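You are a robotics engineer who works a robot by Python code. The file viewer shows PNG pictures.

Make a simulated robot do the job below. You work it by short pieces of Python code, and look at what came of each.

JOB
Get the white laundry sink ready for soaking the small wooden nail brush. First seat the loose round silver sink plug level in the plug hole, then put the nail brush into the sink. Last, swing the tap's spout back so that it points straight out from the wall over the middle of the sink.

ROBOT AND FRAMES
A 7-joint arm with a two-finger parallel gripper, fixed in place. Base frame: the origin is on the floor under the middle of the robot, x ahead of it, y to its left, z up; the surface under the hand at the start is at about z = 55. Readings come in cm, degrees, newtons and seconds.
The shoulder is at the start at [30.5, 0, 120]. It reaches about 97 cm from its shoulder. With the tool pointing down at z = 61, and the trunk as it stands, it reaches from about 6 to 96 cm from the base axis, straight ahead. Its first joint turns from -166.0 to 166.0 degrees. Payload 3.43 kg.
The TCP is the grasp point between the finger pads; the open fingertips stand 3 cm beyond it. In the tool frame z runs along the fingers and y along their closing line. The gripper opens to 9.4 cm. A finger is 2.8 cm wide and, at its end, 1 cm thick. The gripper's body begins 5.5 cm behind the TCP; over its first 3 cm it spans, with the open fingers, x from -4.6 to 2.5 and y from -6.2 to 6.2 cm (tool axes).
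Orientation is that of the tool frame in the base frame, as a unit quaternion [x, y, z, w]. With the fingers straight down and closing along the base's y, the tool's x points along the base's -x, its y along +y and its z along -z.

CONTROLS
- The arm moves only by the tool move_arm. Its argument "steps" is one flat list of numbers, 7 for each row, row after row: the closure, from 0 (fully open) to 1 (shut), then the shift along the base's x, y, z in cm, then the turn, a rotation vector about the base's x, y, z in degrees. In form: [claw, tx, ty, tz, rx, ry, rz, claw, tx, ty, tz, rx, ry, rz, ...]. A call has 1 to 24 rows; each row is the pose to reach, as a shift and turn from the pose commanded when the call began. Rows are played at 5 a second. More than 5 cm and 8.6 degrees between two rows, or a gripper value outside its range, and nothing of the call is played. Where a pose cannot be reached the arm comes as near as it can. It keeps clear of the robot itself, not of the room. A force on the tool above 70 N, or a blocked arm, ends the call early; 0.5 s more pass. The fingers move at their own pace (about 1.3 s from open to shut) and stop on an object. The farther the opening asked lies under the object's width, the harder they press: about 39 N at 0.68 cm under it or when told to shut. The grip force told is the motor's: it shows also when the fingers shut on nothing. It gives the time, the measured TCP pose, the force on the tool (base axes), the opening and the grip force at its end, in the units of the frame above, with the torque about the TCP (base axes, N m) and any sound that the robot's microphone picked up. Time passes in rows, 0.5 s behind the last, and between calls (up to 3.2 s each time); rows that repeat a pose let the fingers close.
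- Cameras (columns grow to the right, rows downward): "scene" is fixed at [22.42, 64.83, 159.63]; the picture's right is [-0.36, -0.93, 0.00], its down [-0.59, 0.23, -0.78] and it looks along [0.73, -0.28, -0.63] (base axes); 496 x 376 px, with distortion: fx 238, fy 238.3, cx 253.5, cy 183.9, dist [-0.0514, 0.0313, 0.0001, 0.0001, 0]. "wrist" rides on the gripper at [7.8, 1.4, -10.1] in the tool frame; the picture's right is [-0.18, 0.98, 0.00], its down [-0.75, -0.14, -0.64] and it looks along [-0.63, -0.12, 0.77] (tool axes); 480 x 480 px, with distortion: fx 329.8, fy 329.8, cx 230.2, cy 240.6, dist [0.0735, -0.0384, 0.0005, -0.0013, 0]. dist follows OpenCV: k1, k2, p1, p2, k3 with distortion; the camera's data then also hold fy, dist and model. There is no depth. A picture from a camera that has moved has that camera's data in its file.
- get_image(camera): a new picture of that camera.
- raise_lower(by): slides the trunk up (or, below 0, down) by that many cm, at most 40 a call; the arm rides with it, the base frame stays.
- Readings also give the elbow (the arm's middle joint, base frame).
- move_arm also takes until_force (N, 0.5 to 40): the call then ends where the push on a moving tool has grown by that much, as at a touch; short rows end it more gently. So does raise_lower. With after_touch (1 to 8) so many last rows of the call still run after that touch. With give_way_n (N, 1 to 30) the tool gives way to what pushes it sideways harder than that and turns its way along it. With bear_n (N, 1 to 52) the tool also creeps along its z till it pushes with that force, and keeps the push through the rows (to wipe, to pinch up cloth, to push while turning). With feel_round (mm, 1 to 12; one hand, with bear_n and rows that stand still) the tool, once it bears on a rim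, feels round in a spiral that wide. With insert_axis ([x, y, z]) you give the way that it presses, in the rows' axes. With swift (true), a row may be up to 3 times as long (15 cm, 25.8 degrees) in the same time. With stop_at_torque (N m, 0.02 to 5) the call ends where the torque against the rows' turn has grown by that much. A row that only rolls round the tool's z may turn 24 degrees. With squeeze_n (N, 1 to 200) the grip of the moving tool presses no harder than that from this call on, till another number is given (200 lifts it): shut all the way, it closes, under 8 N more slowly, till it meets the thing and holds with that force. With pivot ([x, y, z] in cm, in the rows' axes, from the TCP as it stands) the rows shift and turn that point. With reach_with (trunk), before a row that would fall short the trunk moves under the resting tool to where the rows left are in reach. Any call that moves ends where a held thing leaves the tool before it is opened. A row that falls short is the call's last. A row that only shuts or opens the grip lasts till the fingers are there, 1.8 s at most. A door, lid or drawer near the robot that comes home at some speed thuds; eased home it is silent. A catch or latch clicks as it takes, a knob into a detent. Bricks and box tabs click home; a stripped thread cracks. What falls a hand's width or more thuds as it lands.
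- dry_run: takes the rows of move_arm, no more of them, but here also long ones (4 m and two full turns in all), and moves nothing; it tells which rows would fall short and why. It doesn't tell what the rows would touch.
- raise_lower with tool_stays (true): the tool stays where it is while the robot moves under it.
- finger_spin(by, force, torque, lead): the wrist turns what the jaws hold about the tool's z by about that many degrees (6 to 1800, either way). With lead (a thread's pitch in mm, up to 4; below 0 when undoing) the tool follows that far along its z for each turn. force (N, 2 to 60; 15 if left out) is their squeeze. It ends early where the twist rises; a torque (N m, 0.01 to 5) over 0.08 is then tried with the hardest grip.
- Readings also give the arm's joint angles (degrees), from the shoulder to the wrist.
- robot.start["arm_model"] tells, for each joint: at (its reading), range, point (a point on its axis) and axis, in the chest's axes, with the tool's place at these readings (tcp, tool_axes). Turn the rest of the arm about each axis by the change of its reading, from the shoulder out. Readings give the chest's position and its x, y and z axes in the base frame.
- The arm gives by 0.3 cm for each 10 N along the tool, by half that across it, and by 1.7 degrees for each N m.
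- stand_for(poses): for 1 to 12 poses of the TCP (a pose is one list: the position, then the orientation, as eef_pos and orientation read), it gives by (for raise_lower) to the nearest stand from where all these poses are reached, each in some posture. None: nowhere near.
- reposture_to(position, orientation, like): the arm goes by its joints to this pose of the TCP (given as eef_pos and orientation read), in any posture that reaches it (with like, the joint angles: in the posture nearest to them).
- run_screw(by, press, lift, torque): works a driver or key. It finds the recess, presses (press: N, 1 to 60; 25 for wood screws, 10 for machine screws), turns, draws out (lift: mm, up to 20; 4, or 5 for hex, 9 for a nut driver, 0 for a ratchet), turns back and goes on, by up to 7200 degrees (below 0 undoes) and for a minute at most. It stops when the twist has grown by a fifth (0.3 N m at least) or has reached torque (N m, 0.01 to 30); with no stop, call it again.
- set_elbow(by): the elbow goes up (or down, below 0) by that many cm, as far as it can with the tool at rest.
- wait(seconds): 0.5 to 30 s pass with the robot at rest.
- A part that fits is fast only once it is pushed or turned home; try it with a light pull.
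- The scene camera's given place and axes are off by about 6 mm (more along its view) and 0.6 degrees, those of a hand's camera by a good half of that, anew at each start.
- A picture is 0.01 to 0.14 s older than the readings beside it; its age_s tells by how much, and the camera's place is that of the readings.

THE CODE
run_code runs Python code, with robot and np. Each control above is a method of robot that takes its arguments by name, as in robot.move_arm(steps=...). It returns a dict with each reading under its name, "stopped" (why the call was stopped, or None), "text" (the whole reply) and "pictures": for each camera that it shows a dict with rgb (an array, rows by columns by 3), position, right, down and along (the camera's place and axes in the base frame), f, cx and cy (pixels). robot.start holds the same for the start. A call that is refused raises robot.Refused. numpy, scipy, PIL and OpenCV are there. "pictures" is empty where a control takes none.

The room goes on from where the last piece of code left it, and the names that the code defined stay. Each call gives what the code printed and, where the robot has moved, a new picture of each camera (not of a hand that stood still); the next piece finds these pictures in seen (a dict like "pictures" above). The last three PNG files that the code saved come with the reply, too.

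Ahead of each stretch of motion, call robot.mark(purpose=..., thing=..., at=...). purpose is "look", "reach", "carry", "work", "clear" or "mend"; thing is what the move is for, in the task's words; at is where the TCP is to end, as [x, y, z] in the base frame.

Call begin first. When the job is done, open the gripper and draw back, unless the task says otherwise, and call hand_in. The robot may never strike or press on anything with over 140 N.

Request:
begin()

```text
The code runs in /workdir/runs/start0.
t: 0.0
eef_pos: [69.62, -3.33, 127.89]
orientation: [0.001, 1.0, 0.0, 0.0]
ft_force: [-0.6, -0.4, -0.2]
wrist_torque: [0.01, 0.01, 0.0]
grip_width: 9.39
finger_force: 0.1
joint angles: [60.7, 107.9, -57.7, 113.5, 121.0, -110.1, 63.7]
elbow: [51.63, -31.49, 134.49]
trunk travel left (down, up): [-31.5, 17.5]
chest position: [30.67, -0.12, 119.93]
chest axes: [[1.0, -0.0004, -0.0015], [0.0004, 1.0, 0.0003], [0.0015, -0.0003, 1.0]]
at 0 s; pictures: scene, wrist
```

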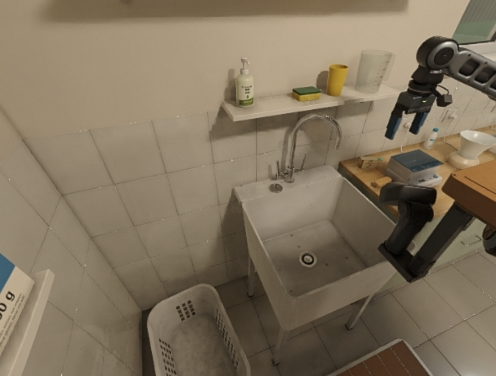

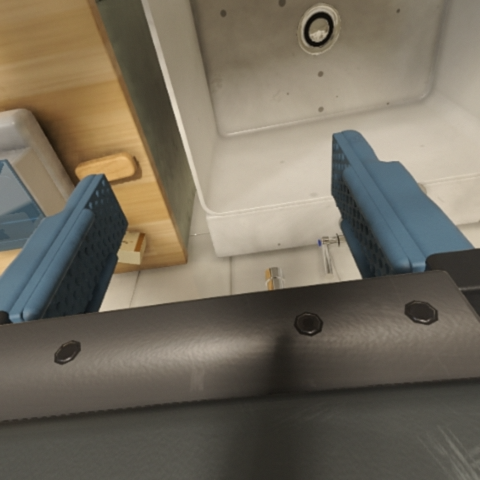

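```python
from PIL import Image
import cv2, json
print(robot.start.keys())
print(robot.start['text'])
print(robot.start['arm_model'])
P0=robot.start['pictures']
for k,v in P0.items():
    print(k,{a:b for a,b in v.items() if a!='rgb'})
def crop(p,box,s,name):
    im=Image.fromarray(p['rgb']).crop(box)
    im=im.resize((im.width*s,im.height*s),Image.BICUBIC); im.save(name)
crop(P0['scene'],(220,90,460,330),4,'a.png')
crop(P0['scene'],(255,100,355,200),10,'b.png')
crop(P0['wrist'],(0,0,480,320),2,'c.png')
```

```text
dict_keys(['stopped', 'text', 't', 'eef_pos', 'orientation', 'ft_force', 'wrist_torque', 'grip_width', 'finger_force', 'joint angles', 'elbow', 'trunk travel left (down, up)', 'chest position', 'chest axes', 'pictures', 'arm_model'])
t: 0.0
eef_pos: [69.62, -3.33, 127.89]
orientation: [0.001, 1.0, 0.0, 0.0]
ft_force: [-0.6, -0.4, -0.2]
wrist_torque: [0.01, 0.01, 0.0]
grip_width: 9.39
finger_force: 0.1
joint angles: [60.7, 107.9, -57.7, 113.5, 121.0, -110.1, 63.7]
elbow: [51.63, -31.49, 134.49]
trunk travel left (down, up): [-31.5, 17.5]
chest position: [30.67, -0.12, 119.93]
chest axes: [[1.0, -0.0004, -0.0015], [0.0004, 1.0, 0.0003], [0.0015, -0.0003, 1.0]]
{'at': [60.68, 107.92, -57.73, 113.49, 121.03, -110.06, 63.72], 'range': [[-164.0, 164.0], [-84.0, 124.0], [-147.0, 147.0], [2.0, 147.0], [-164.0, 164.0], [-115.0, 115.0], [-172.0, 172.0]], 'point': [[-0.19, 0.04, 10.13], [-0.18, 0.04, 0.13], [5.45, -9.98, 3.86], [21.14, -31.2, 14.55], [28.58, -23.68, 20.37], [38.69, -3.23, 28.72], [38.7, -3.23, 21.72]], 'axis': [[0.0015, -0.0003, -1.0], [-0.8719, -0.4897, -0.0011], [0.4655, -0.8295, 0.3086], [-0.5941, -0.0344, 0.8037], [0.4161, 0.8418, 0.3437], [0.8961, -0.4438, 0.002], [0.0021, -0.0003, -1.0]], 'slides': [False, False, False, False, False, False, False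], 'tcp': [38.73, -3.23, 8.22], 'tool_axes': [[-1.0, 0.0011, -0.0021], [0.0011, 1.0, -0.0003], [0.0021, -0.0003, -1.0]]}
scene {'position': array([ 22.42,  64.83, 159.63]), 'right': array([-0.3621, -0.9322,  0.    ]), 'down': array([-0.5858,  0.2275, -0.7778]), 'along': array([ 0.7251, -0.2816, -0.6285]), 'f': 238.0, 'cx': 253.5, 'cy': 183.9, 'fy': 238.3, 'dist': array([-0.0514,  0.0313,  0.0001,  0.0001,  0.    ]), 'model': 'radial', 'age_s': 0.026}
wrist {'position': array([ 62.03,  -1.79, 138.1 ]), 'right': array([ 0.1855,  0.9826, -0.0011]), 'down': array([ 0.754 , -0.1416,  0.6414]), 'along': array([ 0.6301, -0.1197, -0.7672]), 'f': 329.8, 'cx': 230.2, 'cy': 240.6, 'fy': 329.8, 'dist': array([ 0.0735, -0.0384,  0.0005, -0.0013,  0.    ]), 'model': 'radial', 'age_s': 0.051}
at 0 s; pictures: a.png, b.png, c.png
```

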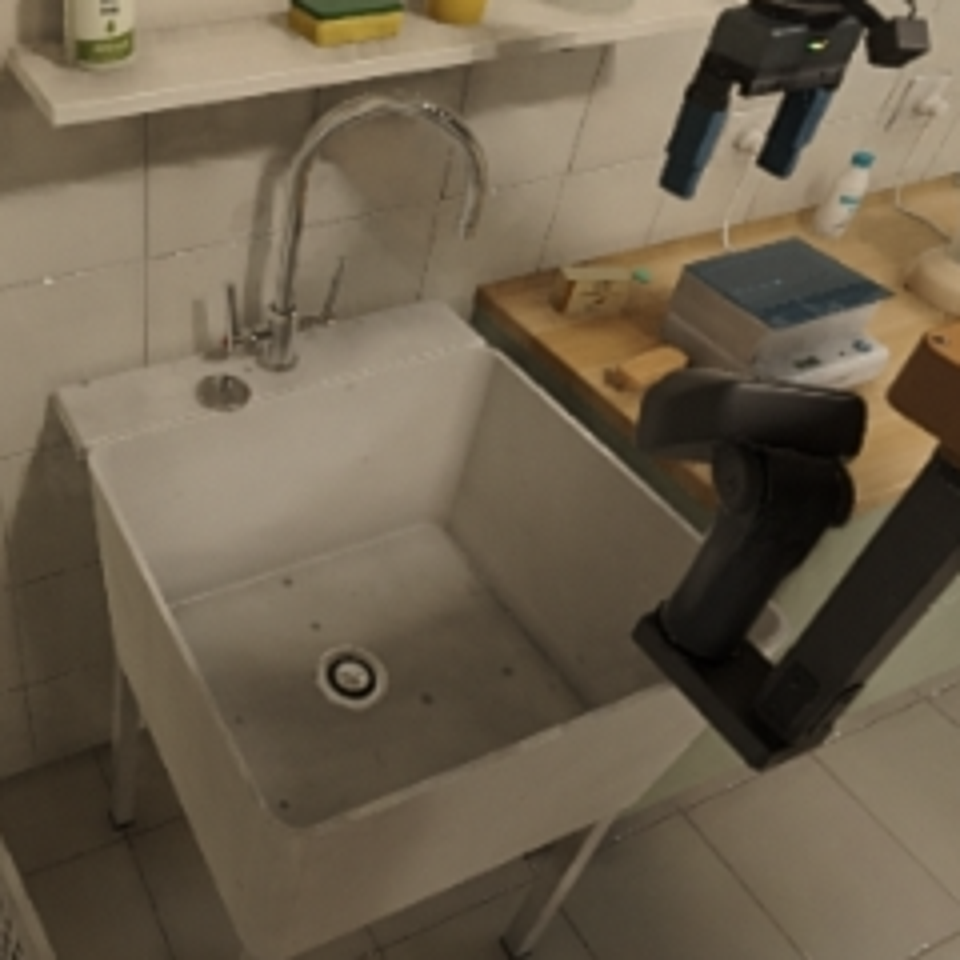

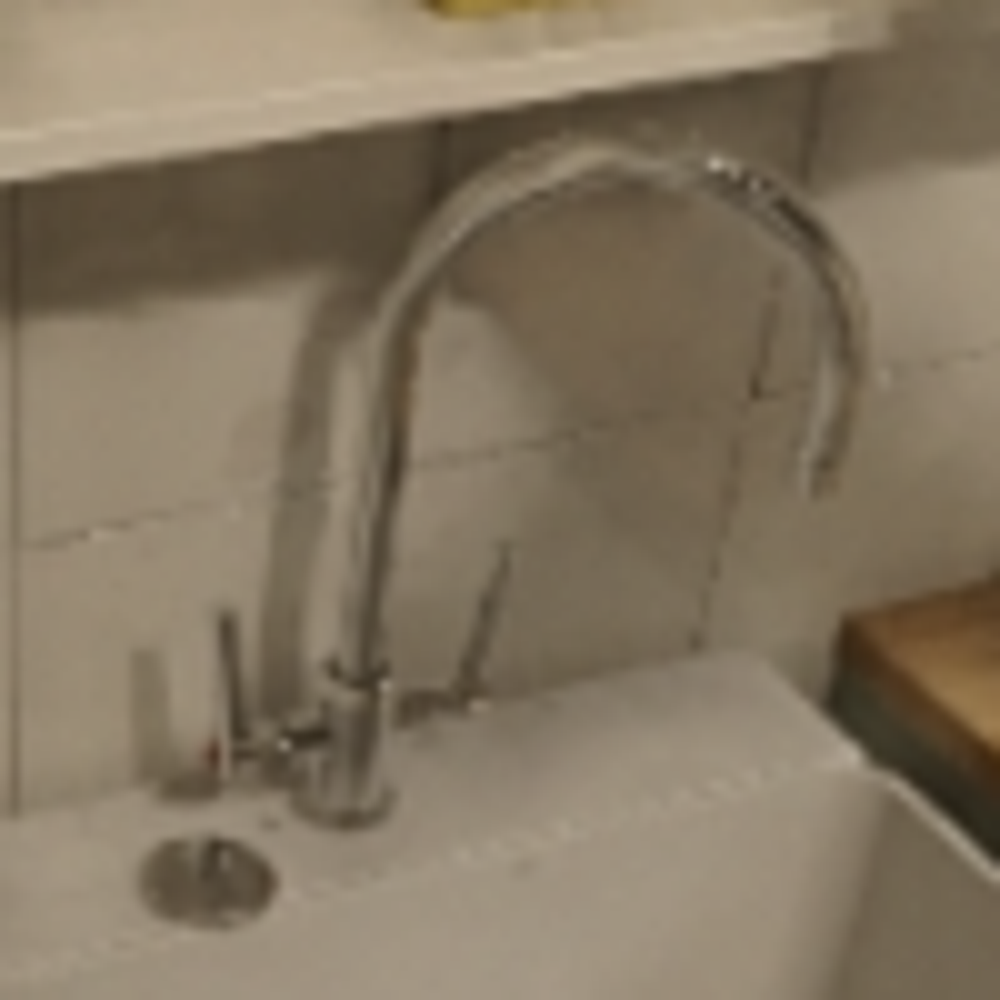

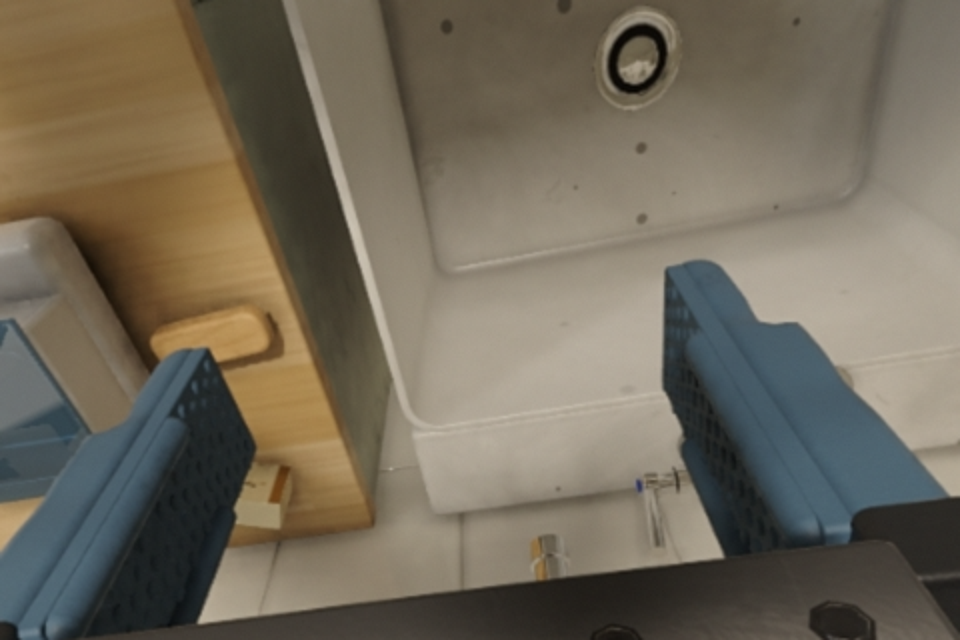

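```python
from scipy.spatial.transform import Rotation as R
np.set_printoptions(precision=2,suppress=True)
def K(p): return np.array([[p['f'],0,p['cx']],[0,p.get('fy',p['f']),p['cy']],[0,0,1.]])
def ray(p,u,v):
    x,y=cv2.undistortPoints(np.array([[[u,v]]],float),K(p),np.array(p['dist']))[0,0]
    d=x*np.array(p['right'])+y*np.array(p['down'])+np.array(p['along'])
    return np.array(p['position'],float),d/np.linalg.norm(d)
def proj(p,X):
    X=np.atleast_2d(np.array(X,float))-p['position']
    M=np.array([p['right'],p['down'],p['along']])
    c=X@M.T
    return cv2.projectPoints(c,np.zeros(3),np.zeros(3),K(p),np.array(p['dist']))[0][:,0]
def tri(*obs):
    A=np.zeros((3,3));b=np.zeros(3);rs=[]
    for p,u,v in obs:
        o,d=ray(p,u,v);M=np.eye(3)-np.outer(d,d);A+=M;b+=M@o;rs.append((o,d))
    X=np.linalg.solve(A,b)
    return X,[round(float(np.linalg.norm(np.cross(X-o,d))),2) for o,d in rs]
def onz(p,u,v,z):
    o,d=ray(p,u,v);return o+d*(z-o[2])/d[2]
def onx(p,u,v,x):
    o,d=ray(p,u,v);return o+d*(x-o[0])/d[0]
S,W=P0['scene'],P0['wrist']
sa=lambda x,y:(S,220+(x+.5)/4-.5,90+(y+.5)/4-.5)
sb=lambda x,y:(S,255+(x+.5)/10-.5,100+(y+.5)/10-.5)
wc=lambda x,y:(W,(x+.5)/2-.5,(y+.5)/2-.5)
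print('drain',tri(sa(351,677),wc(638,58)))
print('deck back right',tri(sa(440,302),wc(436,513)))
print('deck front right',tri(sa(490,346),wc(414,429)))
print('counter back left',tri(sa(480,289),wc(373,525)))
print('spout tip',tri(sb(818,490),wc(547,540)))
print('lever tip',tri(sb(505,545),wc(657,546)))
print('lever base',tri(sb(470,703),wc(645,483)))
print('brush',tri(sa(650,365),wc(212,335)))
print('spot1',tri(sa(287,582),wc(642,218)))
print('spot2',tri(sa(316,626),wc(641,148)))
print('spot3',tri(sa(427,698),wc(564,5)))
print('spot4',tri(sa(507,672),wc(447,26)))
for z in (84,86,88):
  print(z,'plug',onz(*sb(208,882),z),'tap',onz(*sb(345,805),z),'corners',[onz(*sa(*c),z) for c in [(55,392),(88,452),(285,830),(440,302),(700,545)]])
crop(S,(262,172,292,202),30,'a.png')
crop(W,(290,0,350,60),15,'b.png')
crop(S,(293,244,323,274),30,'c.png')
```

```text
drain (array([76.78, 14.4 , 55.2 ]), [0.18, 0.18])
deck back right (array([108.36, -13.45,  85.74]), [0.38, 0.38])
deck front right (array([ 97.13, -13.2 ,  86.  ]), [0.3, 0.3])
counter back left (array([108.79, -20.5 ,  85.87]), [0.32, 0.32])
spout tip (array([ 93.92,  -2.  , 106.42]), [0.17, 0.17])
lever tip (array([103.71,   6.85,  99.52]), [0.15, 0.15])
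lever base (array([103.9 ,   7.58,  90.78]), [0.24, 0.24])
brush (array([ 83.74, -26.55,  88.54]), [0.12, 0.12])
spot1 (array([93.3 , 14.74, 55.1 ]), [0.12, 0.12])
spot2 (array([85.43, 14.64, 55.08]), [0.07, 0.07])
spot3 (array([70.81,  7.13, 55.09]), [0.11, 0.11])
spot4 (array([70.32, -4.78, 54.75]), [0.11, 0.11])
84 plug [102.92  21.94  84.  ] tap [105.97  12.68  84.  ] corners [array([110.55,  41.32,  84.  ]), array([98.87, 41.01, 84.  ]), array([51.57, 40.66, 84.  ]), array([109.82, -15.13,  84.  ]), array([ 62.06, -14.21,  84.  ])]
86 plug [100.79  23.08  86.  ] tap [103.76  14.06  86.  ] corners [array([108.22,  41.94,  86.  ]), array([96.85, 41.64, 86.  ]), array([50.8, 41.3, 86. ]), array([107.5 , -13.01,  86.  ]), array([ 61.01, -12.12,  86.  ])]
88 plug [98.67 24.21 88.  ] tap [101.55  15.44  88.  ] corners [array([105.89,  42.56,  88.  ]), array([94.83, 42.27, 88.  ]), array([50.02, 41.94, 88.  ]), array([105.19, -10.9 ,  88.  ]), array([ 59.96, -10.03,  88.  ])]
at 0 s; pictures: a.png, b.png, c.png
```

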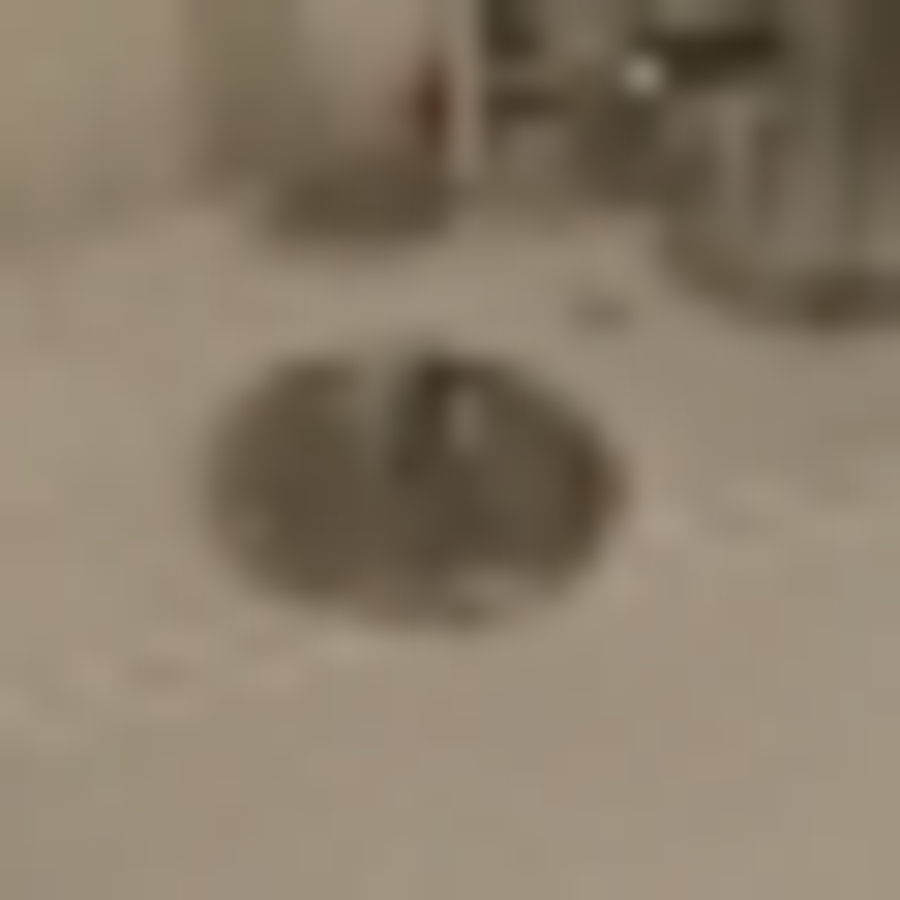

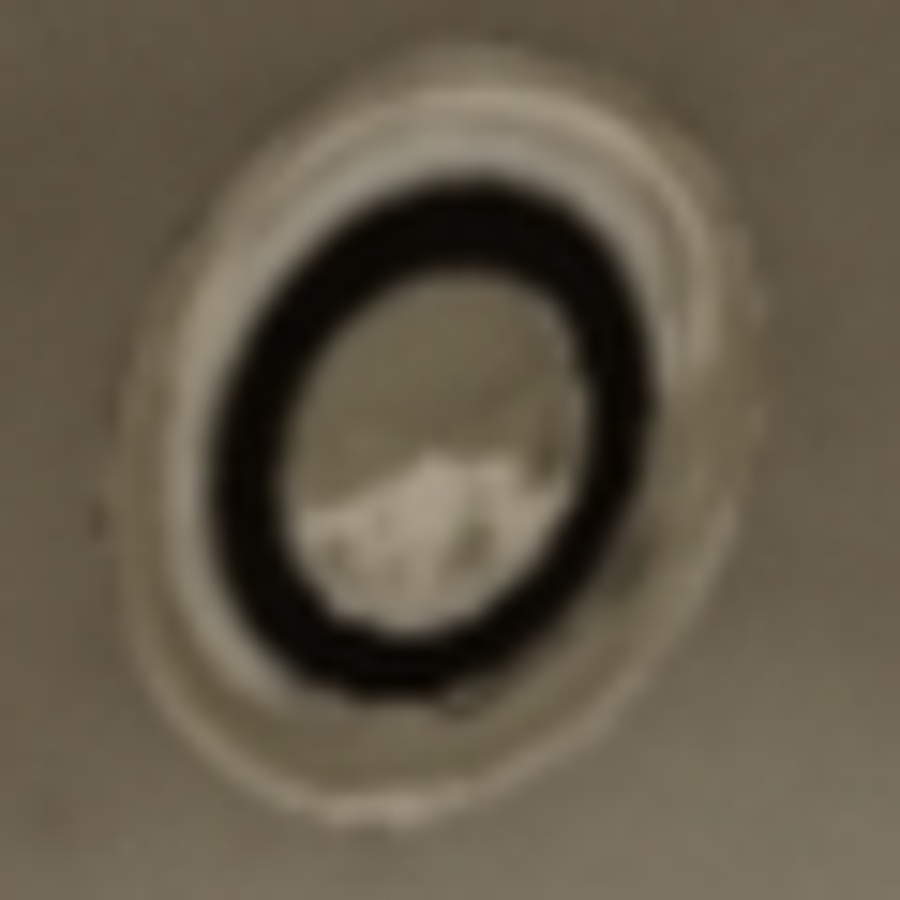

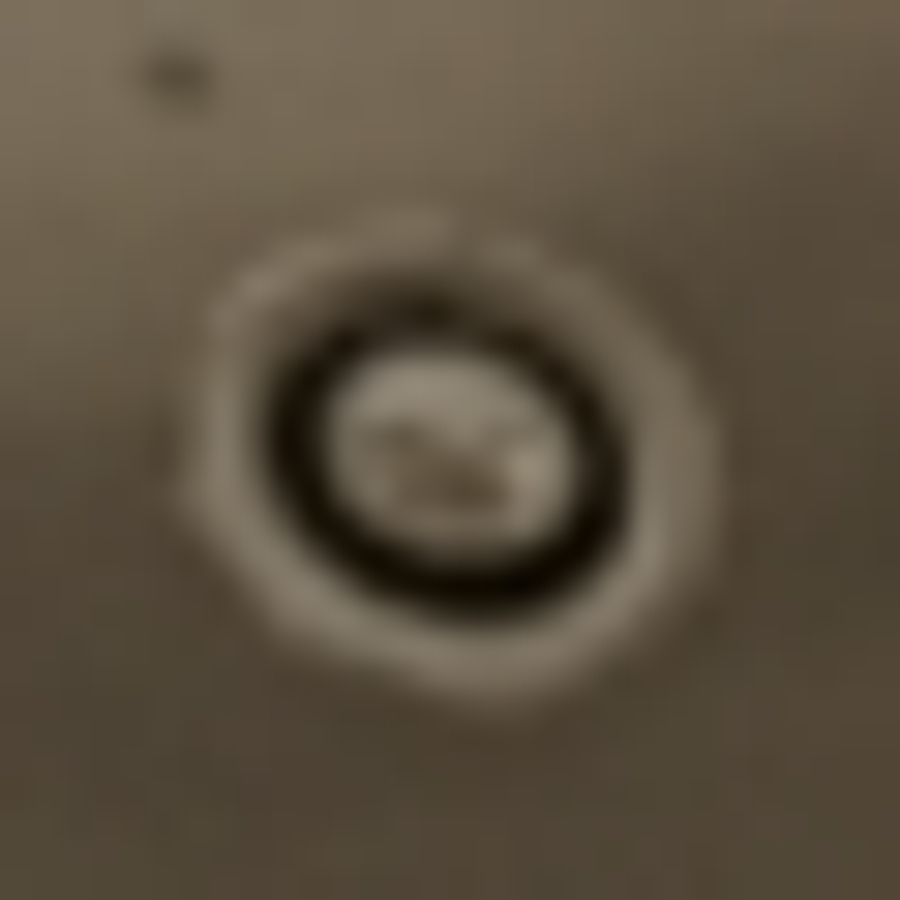

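```python
b=onx(*sa(8,52),108.5);print('shelf back',b)
print('shelf front top',onz(*sa(55,108),b[2]), onz(*sa(490,42),b[2]))
# spout plane
T=np.array([103.8,14.2,86]);tip=np.array([93.92,-2,106.4])
n=np.cross(tip-T,[0,0,1]);n/=np.linalg.norm(n)
def onpl(p,u,v,P,n):
    o,d=ray(p,u,v);return o+d*((P-o)@n)/(d@n)
for c in [(362,670),(385,450),(400,320),(450,220),(580,155),(720,175),(810,250),(845,350),(820,485)]:
    X=onpl(*sb(*c),T,n);print(c,X,np.linalg.norm((X-T)[:2]).round(1))
s30=lambda x,y:(S,262+(x+.5)/30-.5,172+(y+.5)/30-.5)
for c in [(205,480),(625,490),(430,630),(415,350),(415,490)]: print('plug',onz(*s30(*c),86.6))
w15=lambda x,y:(W,290+(x+.5)/15-.5,(y+.5)/15-.5)
for c in [(210,500),(655,390),(470,180),(390,700),(115,520),(765,350),(460,40),(380,825)]: print('drain',onz(*w15(*c),55.1))
AM=robot.start['arm_model']
def fk(q,chest=(30.67,-0.12,119.93)):
    Rm=np.eye(3);t=np.zeros(3);pts=[]
    for i in range(7):
        p=np.array(AM['point'][i]);a=np.array(AM['axis'][i]);a=a/np.linalg.norm(a)
        pts.append(Rm@p+t)
        Ri=R.from_rotvec(a*np.radians(q[i]-AM['at'][i])).as_matrix()
        t=t+Rm@(p-Ri@p);Rm=Rm@Ri
    pts.append(Rm@np.array(AM['tcp'])+t)
    return np.array(pts)+chest,Rm@np.array(AM['tool_axes']).T
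print(fk(AM['at'])[0])
RD=R.from_quat([0,1,0,0])
def ori(pitch=0,yaw=0): return R.from_euler('z',yaw,degrees=True)*R.from_euler('y',-pitch,degrees=True)*RD
print(ori(20).as_matrix())
cur={'p':np.array(robot.start['eef_pos']),'r':R.from_quat(robot.start['orientation']),'g':0}
def row(g,p,r): return [float(g),*(np.array(p)-cur['p']).tolist(),*(r*cur['r'].inv()).as_rotvec(degrees=True).tolist()]
rows=row(.5,(92,23.3,98),ori(20))+row(.5,(99.5,23.3,90),ori(20))+row(.5,(90,22,96),ori(20))+row(.5,(77,14.4,90),ori(20))+row(.5,(76,14.4,59),ori(20))
print(robot.dry_run(steps=rows))
print(robot.stand_for(poses=[[99.5,23.3,90,*ori(20).as_quat()],[76,14.4,58.5,*ori(20).as_quat()]]))
crop(S,(366,20,496,290),4,'a.png')
```

```text
shelf back [108.5   44.17 127.72]
shelf front top [ 94.54  43.95 127.72] [ 94.71   0.1  127.72]
(362, 670) [103.7   14.04  94.27] 0.2
(385, 450) [103.77  14.15 106.27] 0.1
(400, 320) [103.77  14.15 112.67] 0.1
(450, 220) [102.94  12.79 117.42] 1.7
(580, 155) [100.38   8.6  120.68] 6.6
(720, 175) [ 97.42   3.74 120.29] 12.3
(810, 250) [ 95.24   0.16 117.37] 16.4
(845, 350) [ 94.02  -1.84 113.03] 18.8
(820, 485) [ 93.85  -2.12 106.51] 19.1
plug [101.53  26.47  86.6 ]
plug [98.87 20.32 86.6 ]
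plug [96.92 24.69 86.6 ]
plug [103.32  21.92  86.6 ]
plug [100.09  23.45  86.6 ]
drain [76.75 11.17 55.1 ]
drain [76.65 17.29 55.1 ]
drain [73.75 14.78 55.1 ]
drain [79.69 13.63 55.1 ]
drain [76.73  9.85 55.1 ]
drain [76.48 18.77 55.1 ]
drain [72.18 14.66 55.1 ]
drain [81.26 13.46 55.1 ]
[[ 30.48  -0.08 130.06]
 [ 30.49  -0.08 120.06]
 [ 36.12 -10.1  123.79]
 [ 51.81 -31.32 134.48]
 [ 59.25 -23.8  140.3 ]
 [ 69.36  -3.35 148.65]
 [ 69.37  -3.35 141.65]
 [ 69.4   -3.35 128.15]]
[[-0.94  0.    0.34]
 [ 0.    1.    0.  ]
 [-0.34  0.   -0.94]]
{'stopped': None, 'text': 'every row is in reach', 'every row is in reach': '', 'pictures': {}}
{'stopped': None, 'text': 'by: 0.0', 'by': 0.0, 'pictures': {}}
at 0 s; pictures: scene, wrist, a.png
```

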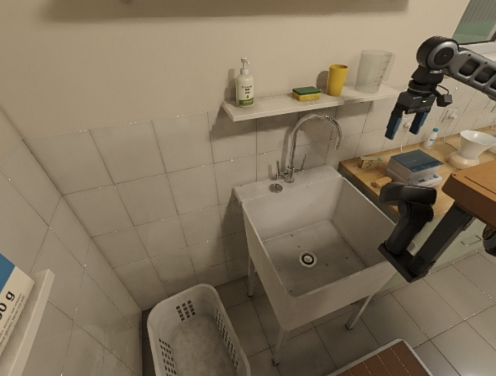

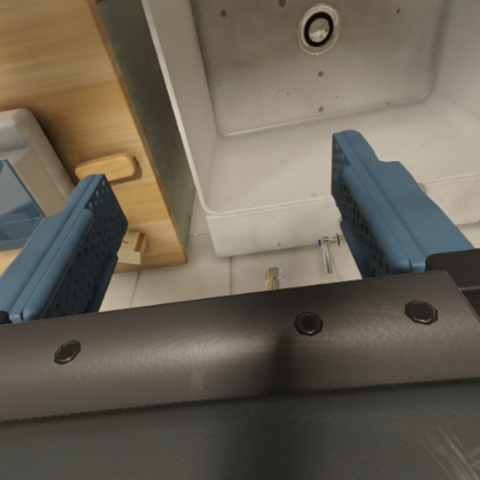

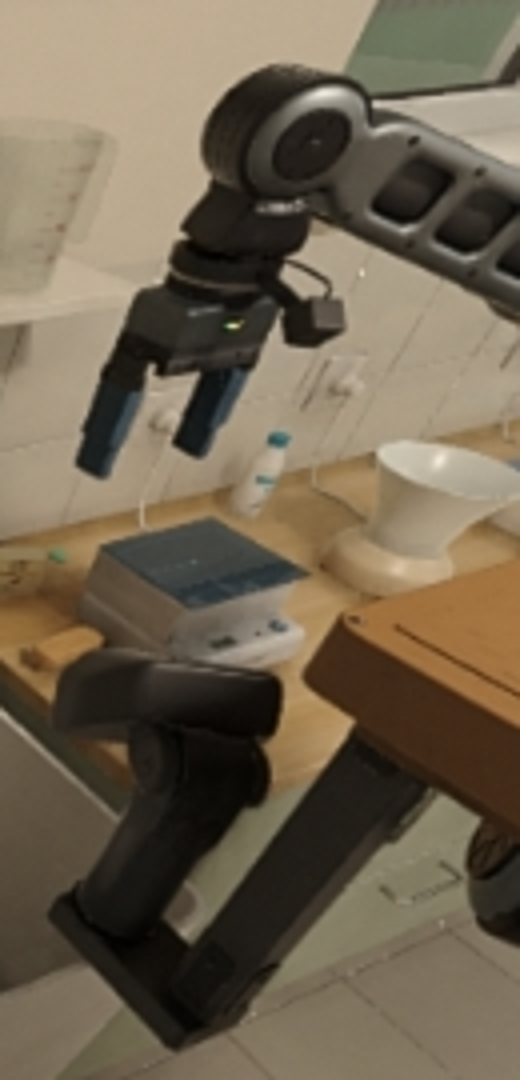

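```python
from scipy.spatial.transform import Slerp
from scipy.interpolate import PchipInterpolator
def plan(wps,vmax=4.0,wmax=7.0,nmin=2):
    # wps: list of (g,pos,rot); smooth path through them
    G=[cur['g']]+[w[0] for w in wps];Pp=np.array([cur['p']]+[w[1] for w in wps],float)
    Rs=R.concatenate([cur['r']]+[w[2] for w in wps])
    d=[max(np.linalg.norm(Pp[i+1]-Pp[i])/vmax,np.degrees((Rs[i+1]*Rs[i].inv()).magnitude())/wmax,1e-3) for i in range(len(wps))]
    s=np.r_[0,np.cumsum(d)]
    f=PchipInterpolator(s,Pp);sl=Slerp(s,Rs)
    n=max(nmin,int(np.ceil(s[-1]+2)))
    while True:
        v=np.minimum(1,np.minimum(np.arange(1,n+1),np.arange(n,0,-1))/3.);u=np.minimum(np.cumsum(v)/v.sum()*s[-1],s[-1])
        out=[(float(np.interp(x,s,G)),f(x),sl(x)) for x in u]
        pp=np.array([cur['p']]+[o[1] for o in out])
        if np.linalg.norm(np.diff(pp,axis=0),axis=1).max()<4.95: return out
        n+=1
def show(r):
    print({k:r[k] for k in r if k not in('pictures','text','chest axes')})
def play(out,**kw):
    global last
    for i in range(0,len(out),24):
        ch=out[i:i+24]
        r=robot.move_arm(steps=sum([row(*o) for o in ch],[]),**kw);last=r
        if r['stopped']:
            cur.update(p=np.array(r['eef_pos']),r=R.from_quat(r['orientation']),g=ch[-1][0]);print(r['text']);return r
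        cur.update(p=np.array(ch[-1][1],float),r=ch[-1][2],g=ch[-1][0])
    print(r['text']);return r
def dry(out): print(len(out),robot.dry_run(steps=sum([row(*o) for o in out[:24]],[]))['text'])
out=plan([(.5,(94.5,23.3,97.5),ori(20))]);dry(out)
robot.mark(purpose='reach',thing='sink plug',at=[99.4,23.3,90.2])
r=play(out)
```

```text
14 every row is in reach
t: 4.1
eef_pos: [94.39, 23.39, 97.85]
orientation: [-0.002, 0.985, 0.0, 0.171]
ft_force: [-0.8, -0.1, -0.6]
wrist_torque: [0.0, 0.0, -0.02]
grip_width: 4.82
finger_force: 0.1
joint angles: [16.9, 92.2, -96.2, 84.9, 74.0, -76.9, 70.7]
elbow: [70.22, -7.97, 121.23]
joints allow a turn about the tool's z of: [170.0, -240.0]
trunk travel left (down, up): [-31.5, 17.5]
chest position: [30.77, 0.03, 119.62]
chest axes: [[1.0, 0.0, -0.0017], [0.0, 1.0, -0.0003], [0.0017, 0.0003, 1.0]]
at 4 s; pictures: scene, wrist
```

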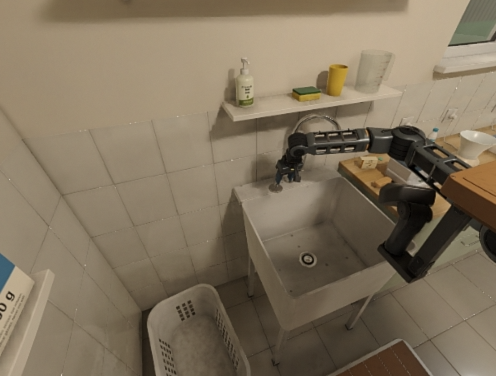

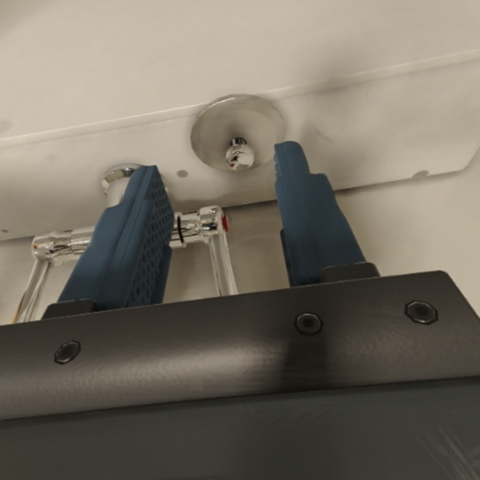

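```python
g=robot.get_image(camera='wrist');print(g['text']);W1=g['pictures']['wrist'] if 'pictures' in g else g
S1=seen['scene']
print({a:b for a,b in W1.items() if a!='rgb'})
print({a:b for a,b in seen['wrist'].items() if a!='rgb'})
crop(W1,(180,80,300,200),8,'a.png')
crop(W1,(0,30,480,330),2,'b.png')
crop(S1,(250,120,330,200),12,'c.png')
```

```text
taken
{'position': array([ 83.69,  24.93, 104.73]), 'right': array([0.17, 0.98, 0.06]), 'down': array([ 0.49, -0.14,  0.86]), 'along': array([ 0.85, -0.12, -0.51]), 'f': 329.8, 'cx': 230.2, 'cy': 240.6, 'fy': 329.8, 'dist': array([ 0.07, -0.04,  0.  , -0.  ,  0.  ]), 'model': 'radial', 'age_s': 0.039}
{'position': array([ 83.69,  24.93, 104.73]), 'right': array([0.17, 0.98, 0.06]), 'down': array([ 0.49, -0.14,  0.86]), 'along': array([ 0.85, -0.12, -0.51]), 'f': 329.8, 'cx': 230.2, 'cy': 240.6, 'fy': 329.8, 'dist': array([ 0.07, -0.04,  0.  , -0.  ,  0.  ]), 'model': 'radial', 'age_s': 0.039}
at 4 s; pictures: a.png, b.png, c.png
```

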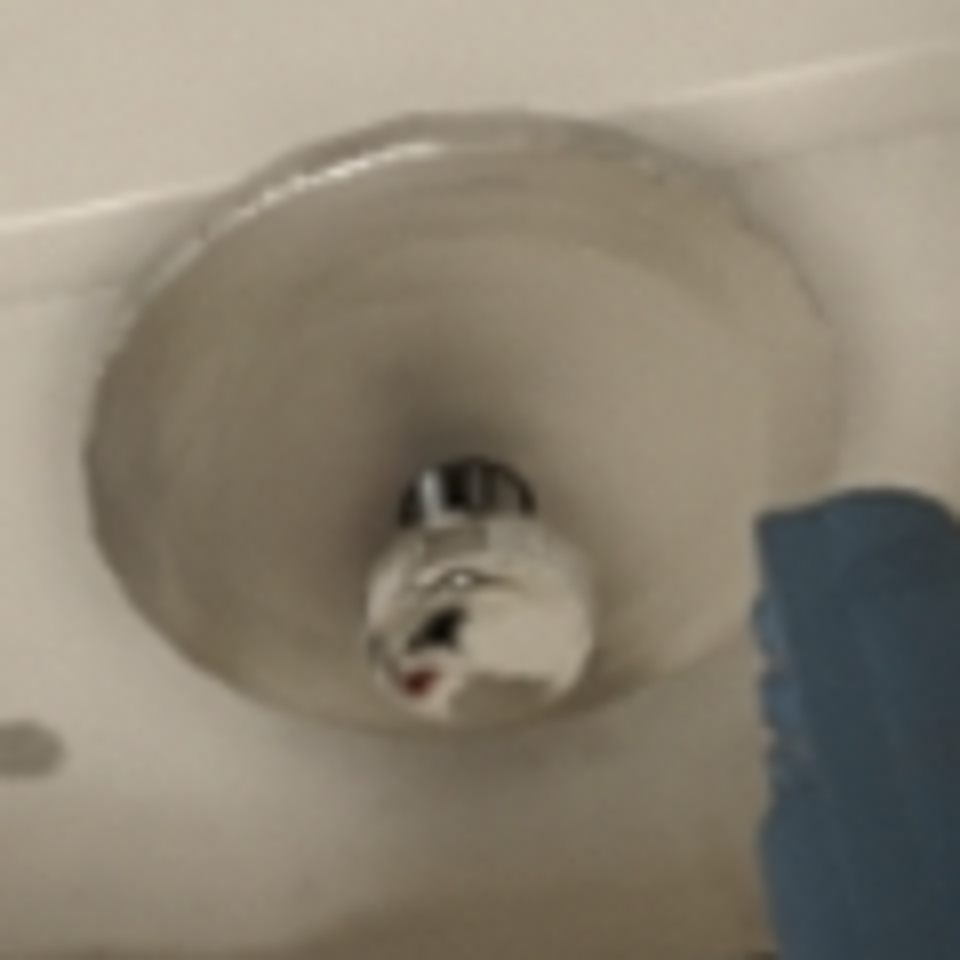

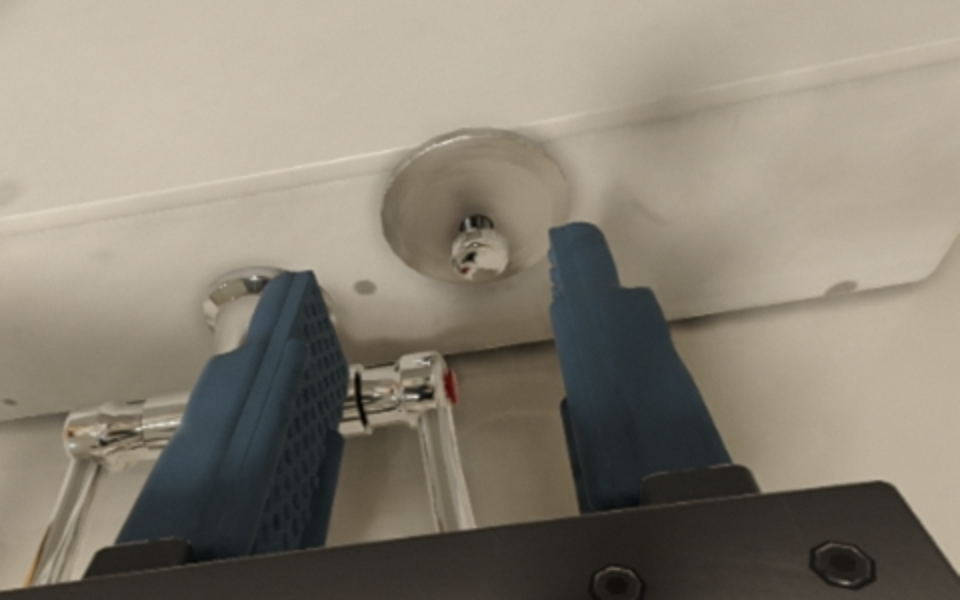

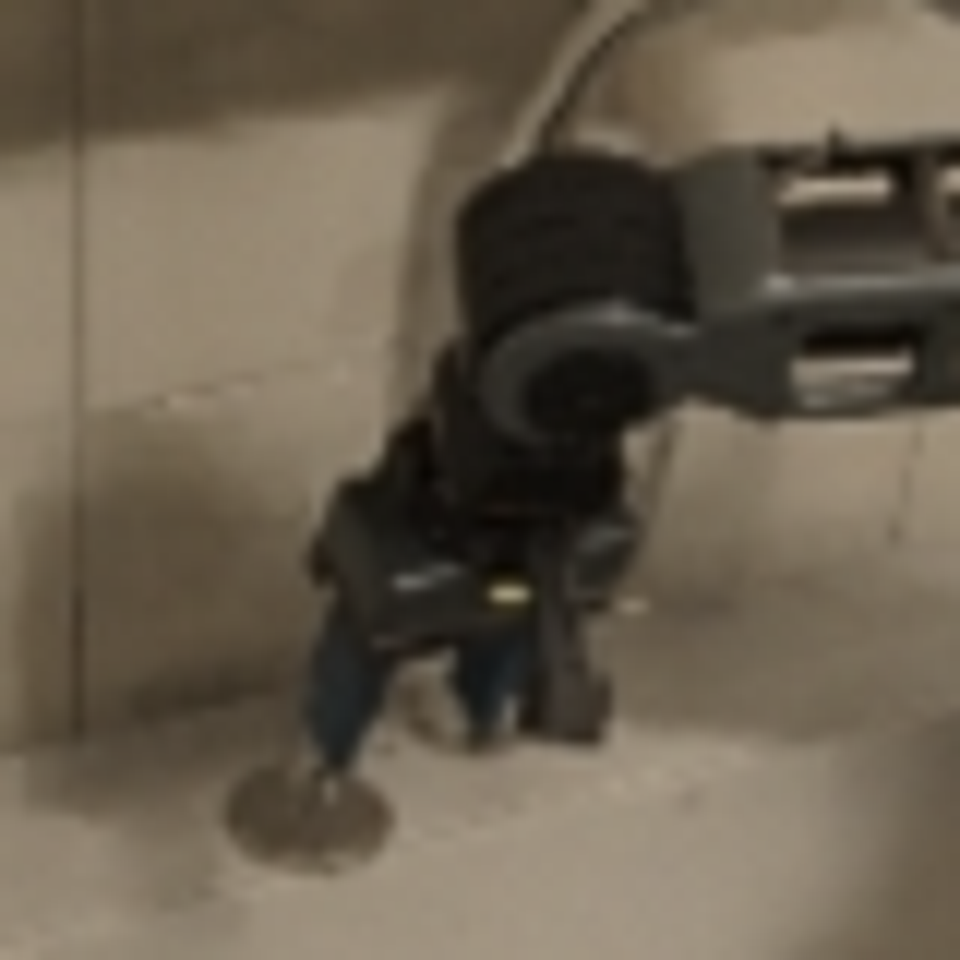

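```python
w1a=lambda x,y:(W1,180+(x+.5)/8-.5,80+(y+.5)/8-.5)
w1b=lambda x,y:(W1,(x+.5)/2-.5,30+(y+.5)/2-.5)
print('spotA',tri(w1b(365,288),s30(600,312)))
print('spotB',tri(w1b(10,402),wc(558,488)))
print('lever R',tri(w1b(88,433),wc(648,483)),tri(w1b(88,433),sb(470,703)))
print('lever L',tri(w1b(425,383),sb(232,750)))
print('corner',tri(w1b(930,280),sa(55,392)))
rim=[(87,450),(100,370),(150,275),(230,195),(320,145),(420,115),(520,108),(620,122),(730,175),(810,270),(838,370),(700,660),(600,712),(400,737),(300,720),(200,670),(125,585)]
def circ(pts):
    pts=np.array(pts)[:,:2];A=np.c_[2*pts,np.ones(len(pts))];s=np.linalg.lstsq(A,(pts**2).sum(1),rcond=None)[0]
    r=np.sqrt(s[2]+s[0]**2+s[1]**2);return s[:2],round(r,2),np.std(np.linalg.norm(pts-s[:2],axis=1)).round(3)
for z in (86,86.5,87,87.5):
    c=circ([onz(*w1a(*c),z) for c in rim]);k=onx(*w1a(480,615),c[0][0])
    print(z,c,'knob',k,np.linalg.norm(onz(*w1a(367,615),k[2])-onz(*w1a(594,615),k[2])),'stem base',onx(*w1a(467,512),c[0][0]),'scene',onz(*s30(415,490),z))
# fingertips
def toolpt(r,v): return np.array(r['eef_pos'])+R.from_quat(r['orientation']).apply(v)
def camtool(p):
    Mt=np.array([[-0.18,0.98,0],[-0.75,-0.14,-0.64],[-0.63,-0.12,0.77]])
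    Mb=np.array([p['right'],p['down'],p['along']])
    M0=np.array([W['right'],W['down'],W['along']]);R0=R.from_quat(robot.start['orientation'])
    Rr=R.from_matrix(Mb.T@M0)*R0
    ct=R0.inv().apply(W['position']-np.array(robot.start['eef_pos']))
    return p['position']-Rr.apply(ct),Rr
tp,tr=camtool(W1);print(tp,tr.as_quat())
for v in [(1.4,2.41,3),(1.0,2.41,3),(.7,2.41,3),(1.4,-2.41,3),(1.0,-2.41,3),(.7,-2.41,3),(-1,-2.41,3)]: print(v,(proj(W1,tp+tr.apply(v))[0]-[0,30])*2)
```

```text
spotA (array([102.34,  19.04,  87.16]), [0.1, 0.1])
spotB (array([107.48,  -0.2 ,  85.93]), [0.07, 0.07])
lever R (array([103.67,   7.78,  91.16]), [0.19, 0.19]) (array([102.95,   8.16,  91.37]), [0.07, 0.07])
lever L (array([103.37,  20.96,  91.34]), [0.19, 0.19])
corner (array([108.36,  41.92,  86.12]), [0.18, 0.18])
86 (array([100.74,  23.71]), np.float64(3.53), np.float64(0.065)) knob [100.74  23.68  87.83] 2.0073539765890827 stem base [100.74  23.65  86.56] scene [100.73  23.11  86.  ]
86.5 (array([100.29,  23.75]), np.float64(3.44), np.float64(0.063)) knob [100.29  23.71  88.28] 1.953767378175038 stem base [100.29  23.69  87.05] scene [100.19  23.39  86.5 ]
87 (array([99.83, 23.78]), np.float64(3.34), np.float64(0.062)) knob [99.83 23.74 88.73] 1.9001807797610346 stem base [99.83 23.72 87.53] scene [99.66 23.67 87.  ]
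87.5 (array([99.38, 23.81]), np.float64(3.25), np.float64(0.06)) knob [99.38 23.78 89.18] 1.8465941813470075 stem base [99.38 23.76 88.02] scene [99.13 23.96 87.5 ]
[94.29 23.42 97.69] [-0.    0.99  0.    0.17]
(1.4, 2.41, 3) [556.57 234.23]
(1.0, 2.41, 3) [558.22 251.82]
(0.7, 2.41, 3) [559.42 264.57]
(1.4, -2.41, 3) [335.99 272.51]
(1.0, -2.41, 3) [341.53 288.73]
(0.7, -2.41, 3) [345.55 300.52]
(-1, -2.41, 3) [366.39 361.77]
at 4 s; pictures: none, as the robot has not moved
```

```python
def mosaic(items,s,name):
    ims=[Image.fromarray(p['rgb']).crop(b) for p,b in items];ims=[i.resize((i.width*s,i.height*s),Image.BICUBIC) for i in ims]
    o=Image.new('RGB',(sum(i.width for i in ims),max(i.height for i in ims)));x=0
    for i in ims:o.paste(i,(x,0));x+=i.width
    o.save(name)
mosaic([(W,(70,160,140,260)),(W,(315,120,385,220))],8,'a.png')
mosaic([(W1,(115,150,185,250)),(W1,(255,130,325,230))],8,'b.png')
```

```text
at 4 s; pictures: a.png, b.png
```

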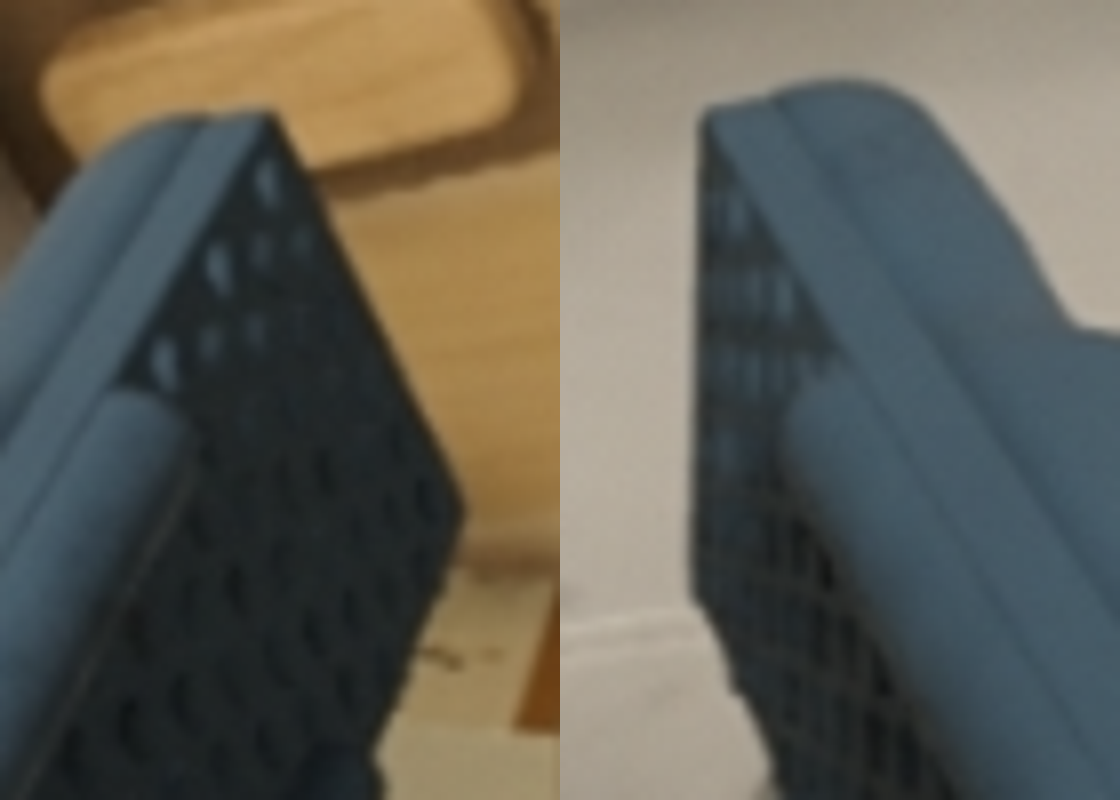

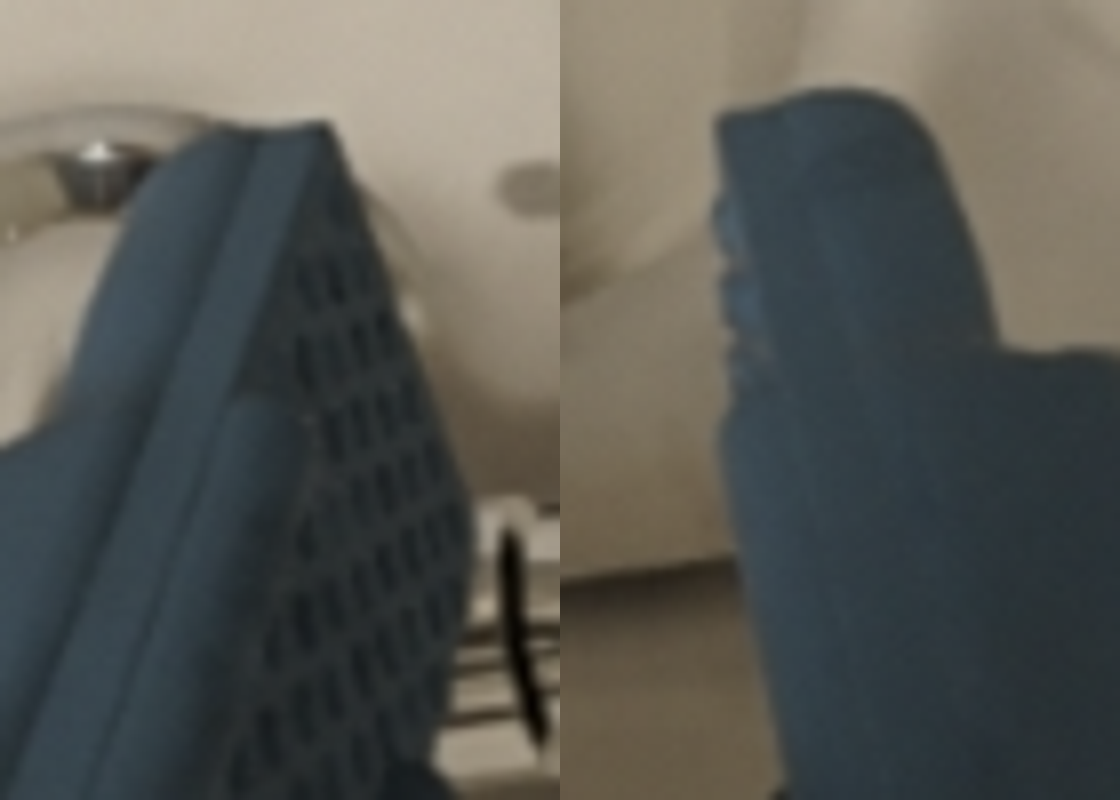

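```python
def px(x0,y0,x,y,s=8): return x0+(x+.5)/s-.5,y0+(y+.5)/s-.5
def toolray(p,u,v):
    tp,tr=camtool(p);o,d=ray(p,u,v);return tr.inv().apply(o-tp),tr.inv().apply(d)
obs={'L0n':(W,*px(70,160,274,110)),'L0f':(W,*px(70,160,467,510)),'R0n':(W,*px(315,120,703-560,108)),'R0f':(W,*px(315,120,690-560,590)),
'L1n':(W1,*px(115,150,330,120)),'L1f':(W1,*px(115,150,478,525)),'R1n':(W1,*px(255,130,714-560,112))}
for z in (2.7,3,3.3):
  for k,o in obs.items():
    a,d=toolray(*o);print(z,k,a+d*(z-a[2])/d[2])
```

```text
2.7 L0n [ 1.7  -5.13  2.7 ]
2.7 L0f [-1.03 -5.15  2.7 ]
2.7 R0n [1.72 4.55 2.7 ]
2.7 R0f [-1.1   4.52  2.7 ]
2.7 L1n [ 1.71 -2.8   2.7 ]
2.7 L1f [-0.97 -2.8   2.7 ]
2.7 R1n [1.73 2.22 2.7 ]
3 L0n [ 1.56 -5.28  3.  ]
3 L0f [-1.23 -5.3   3.  ]
3 R0n [1.58 4.62 3.  ]
3 R0f [-1.3   4.59  3.  ]
3 L1n [ 1.57 -2.9   3.  ]
3 L1f [-1.17 -2.91  3.  ]
3 R1n [1.59 2.24 3.  ]
3.3 L0n [ 1.43 -5.44  3.3 ]
3.3 L0f [-1.43 -5.46  3.3 ]
3.3 R0n [1.44 4.69 3.3 ]
3.3 R0f [-1.51  4.66  3.3 ]
3.3 L1n [ 1.43 -3.    3.3 ]
3.3 L1f [-1.37 -3.01  3.3 ]
3.3 R1n [1.45 2.26 3.3 ]
at 4 s; pictures: none, as the robot has not moved
```

```python
COFF=np.array([-0.25,0.31,0.15])
def fix(p):
    q=dict(p);tp,tr=camtool(p);q['position']=p['position']+tr.apply(COFF);return q
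knob=np.array([100.1,24.05,88.7])
gp=knob-ori(20).apply([0.2,0,2.3]);print(gp)
r=play(plan([(.55,gp-ori(20).apply([0,0,2.5]),ori(20))],vmax=2.5))
W2=robot.get_image(camera='wrist')['pictures']['wrist'];print(camtool(W2)[0])
crop(W2,(150,80,310,240),6,'a.png')
```

```text
[99.5  24.05 90.93]
t: 5.6
eef_pos: [98.38, 23.96, 93.46]
orientation: [-0.001, 0.985, 0.001, 0.175]
ft_force: [0.5, 0.0, 1.6]
wrist_torque: [0.0, 0.04, 0.0]
grip_width: 4.21
finger_force: 0.1
joint angles: [12.7, 88.8, -98.4, 73.6, 72.9, -72.3, 65.0]
elbow: [70.5, -5.22, 118.15]
joints allow a turn about the tool's z of: [110.0, -240.0]
trunk travel left (down, up): [-31.5, 17.5]
chest position: [30.81, 0.04, 119.42]
chest axes: [[1.0, 0.0, -0.0018], [0.0, 1.0, -0.0003], [0.0018, 0.0003, 1.0]]
[98.37 23.93 93.42]
at 6 s; pictures: scene, wrist, a.png
```

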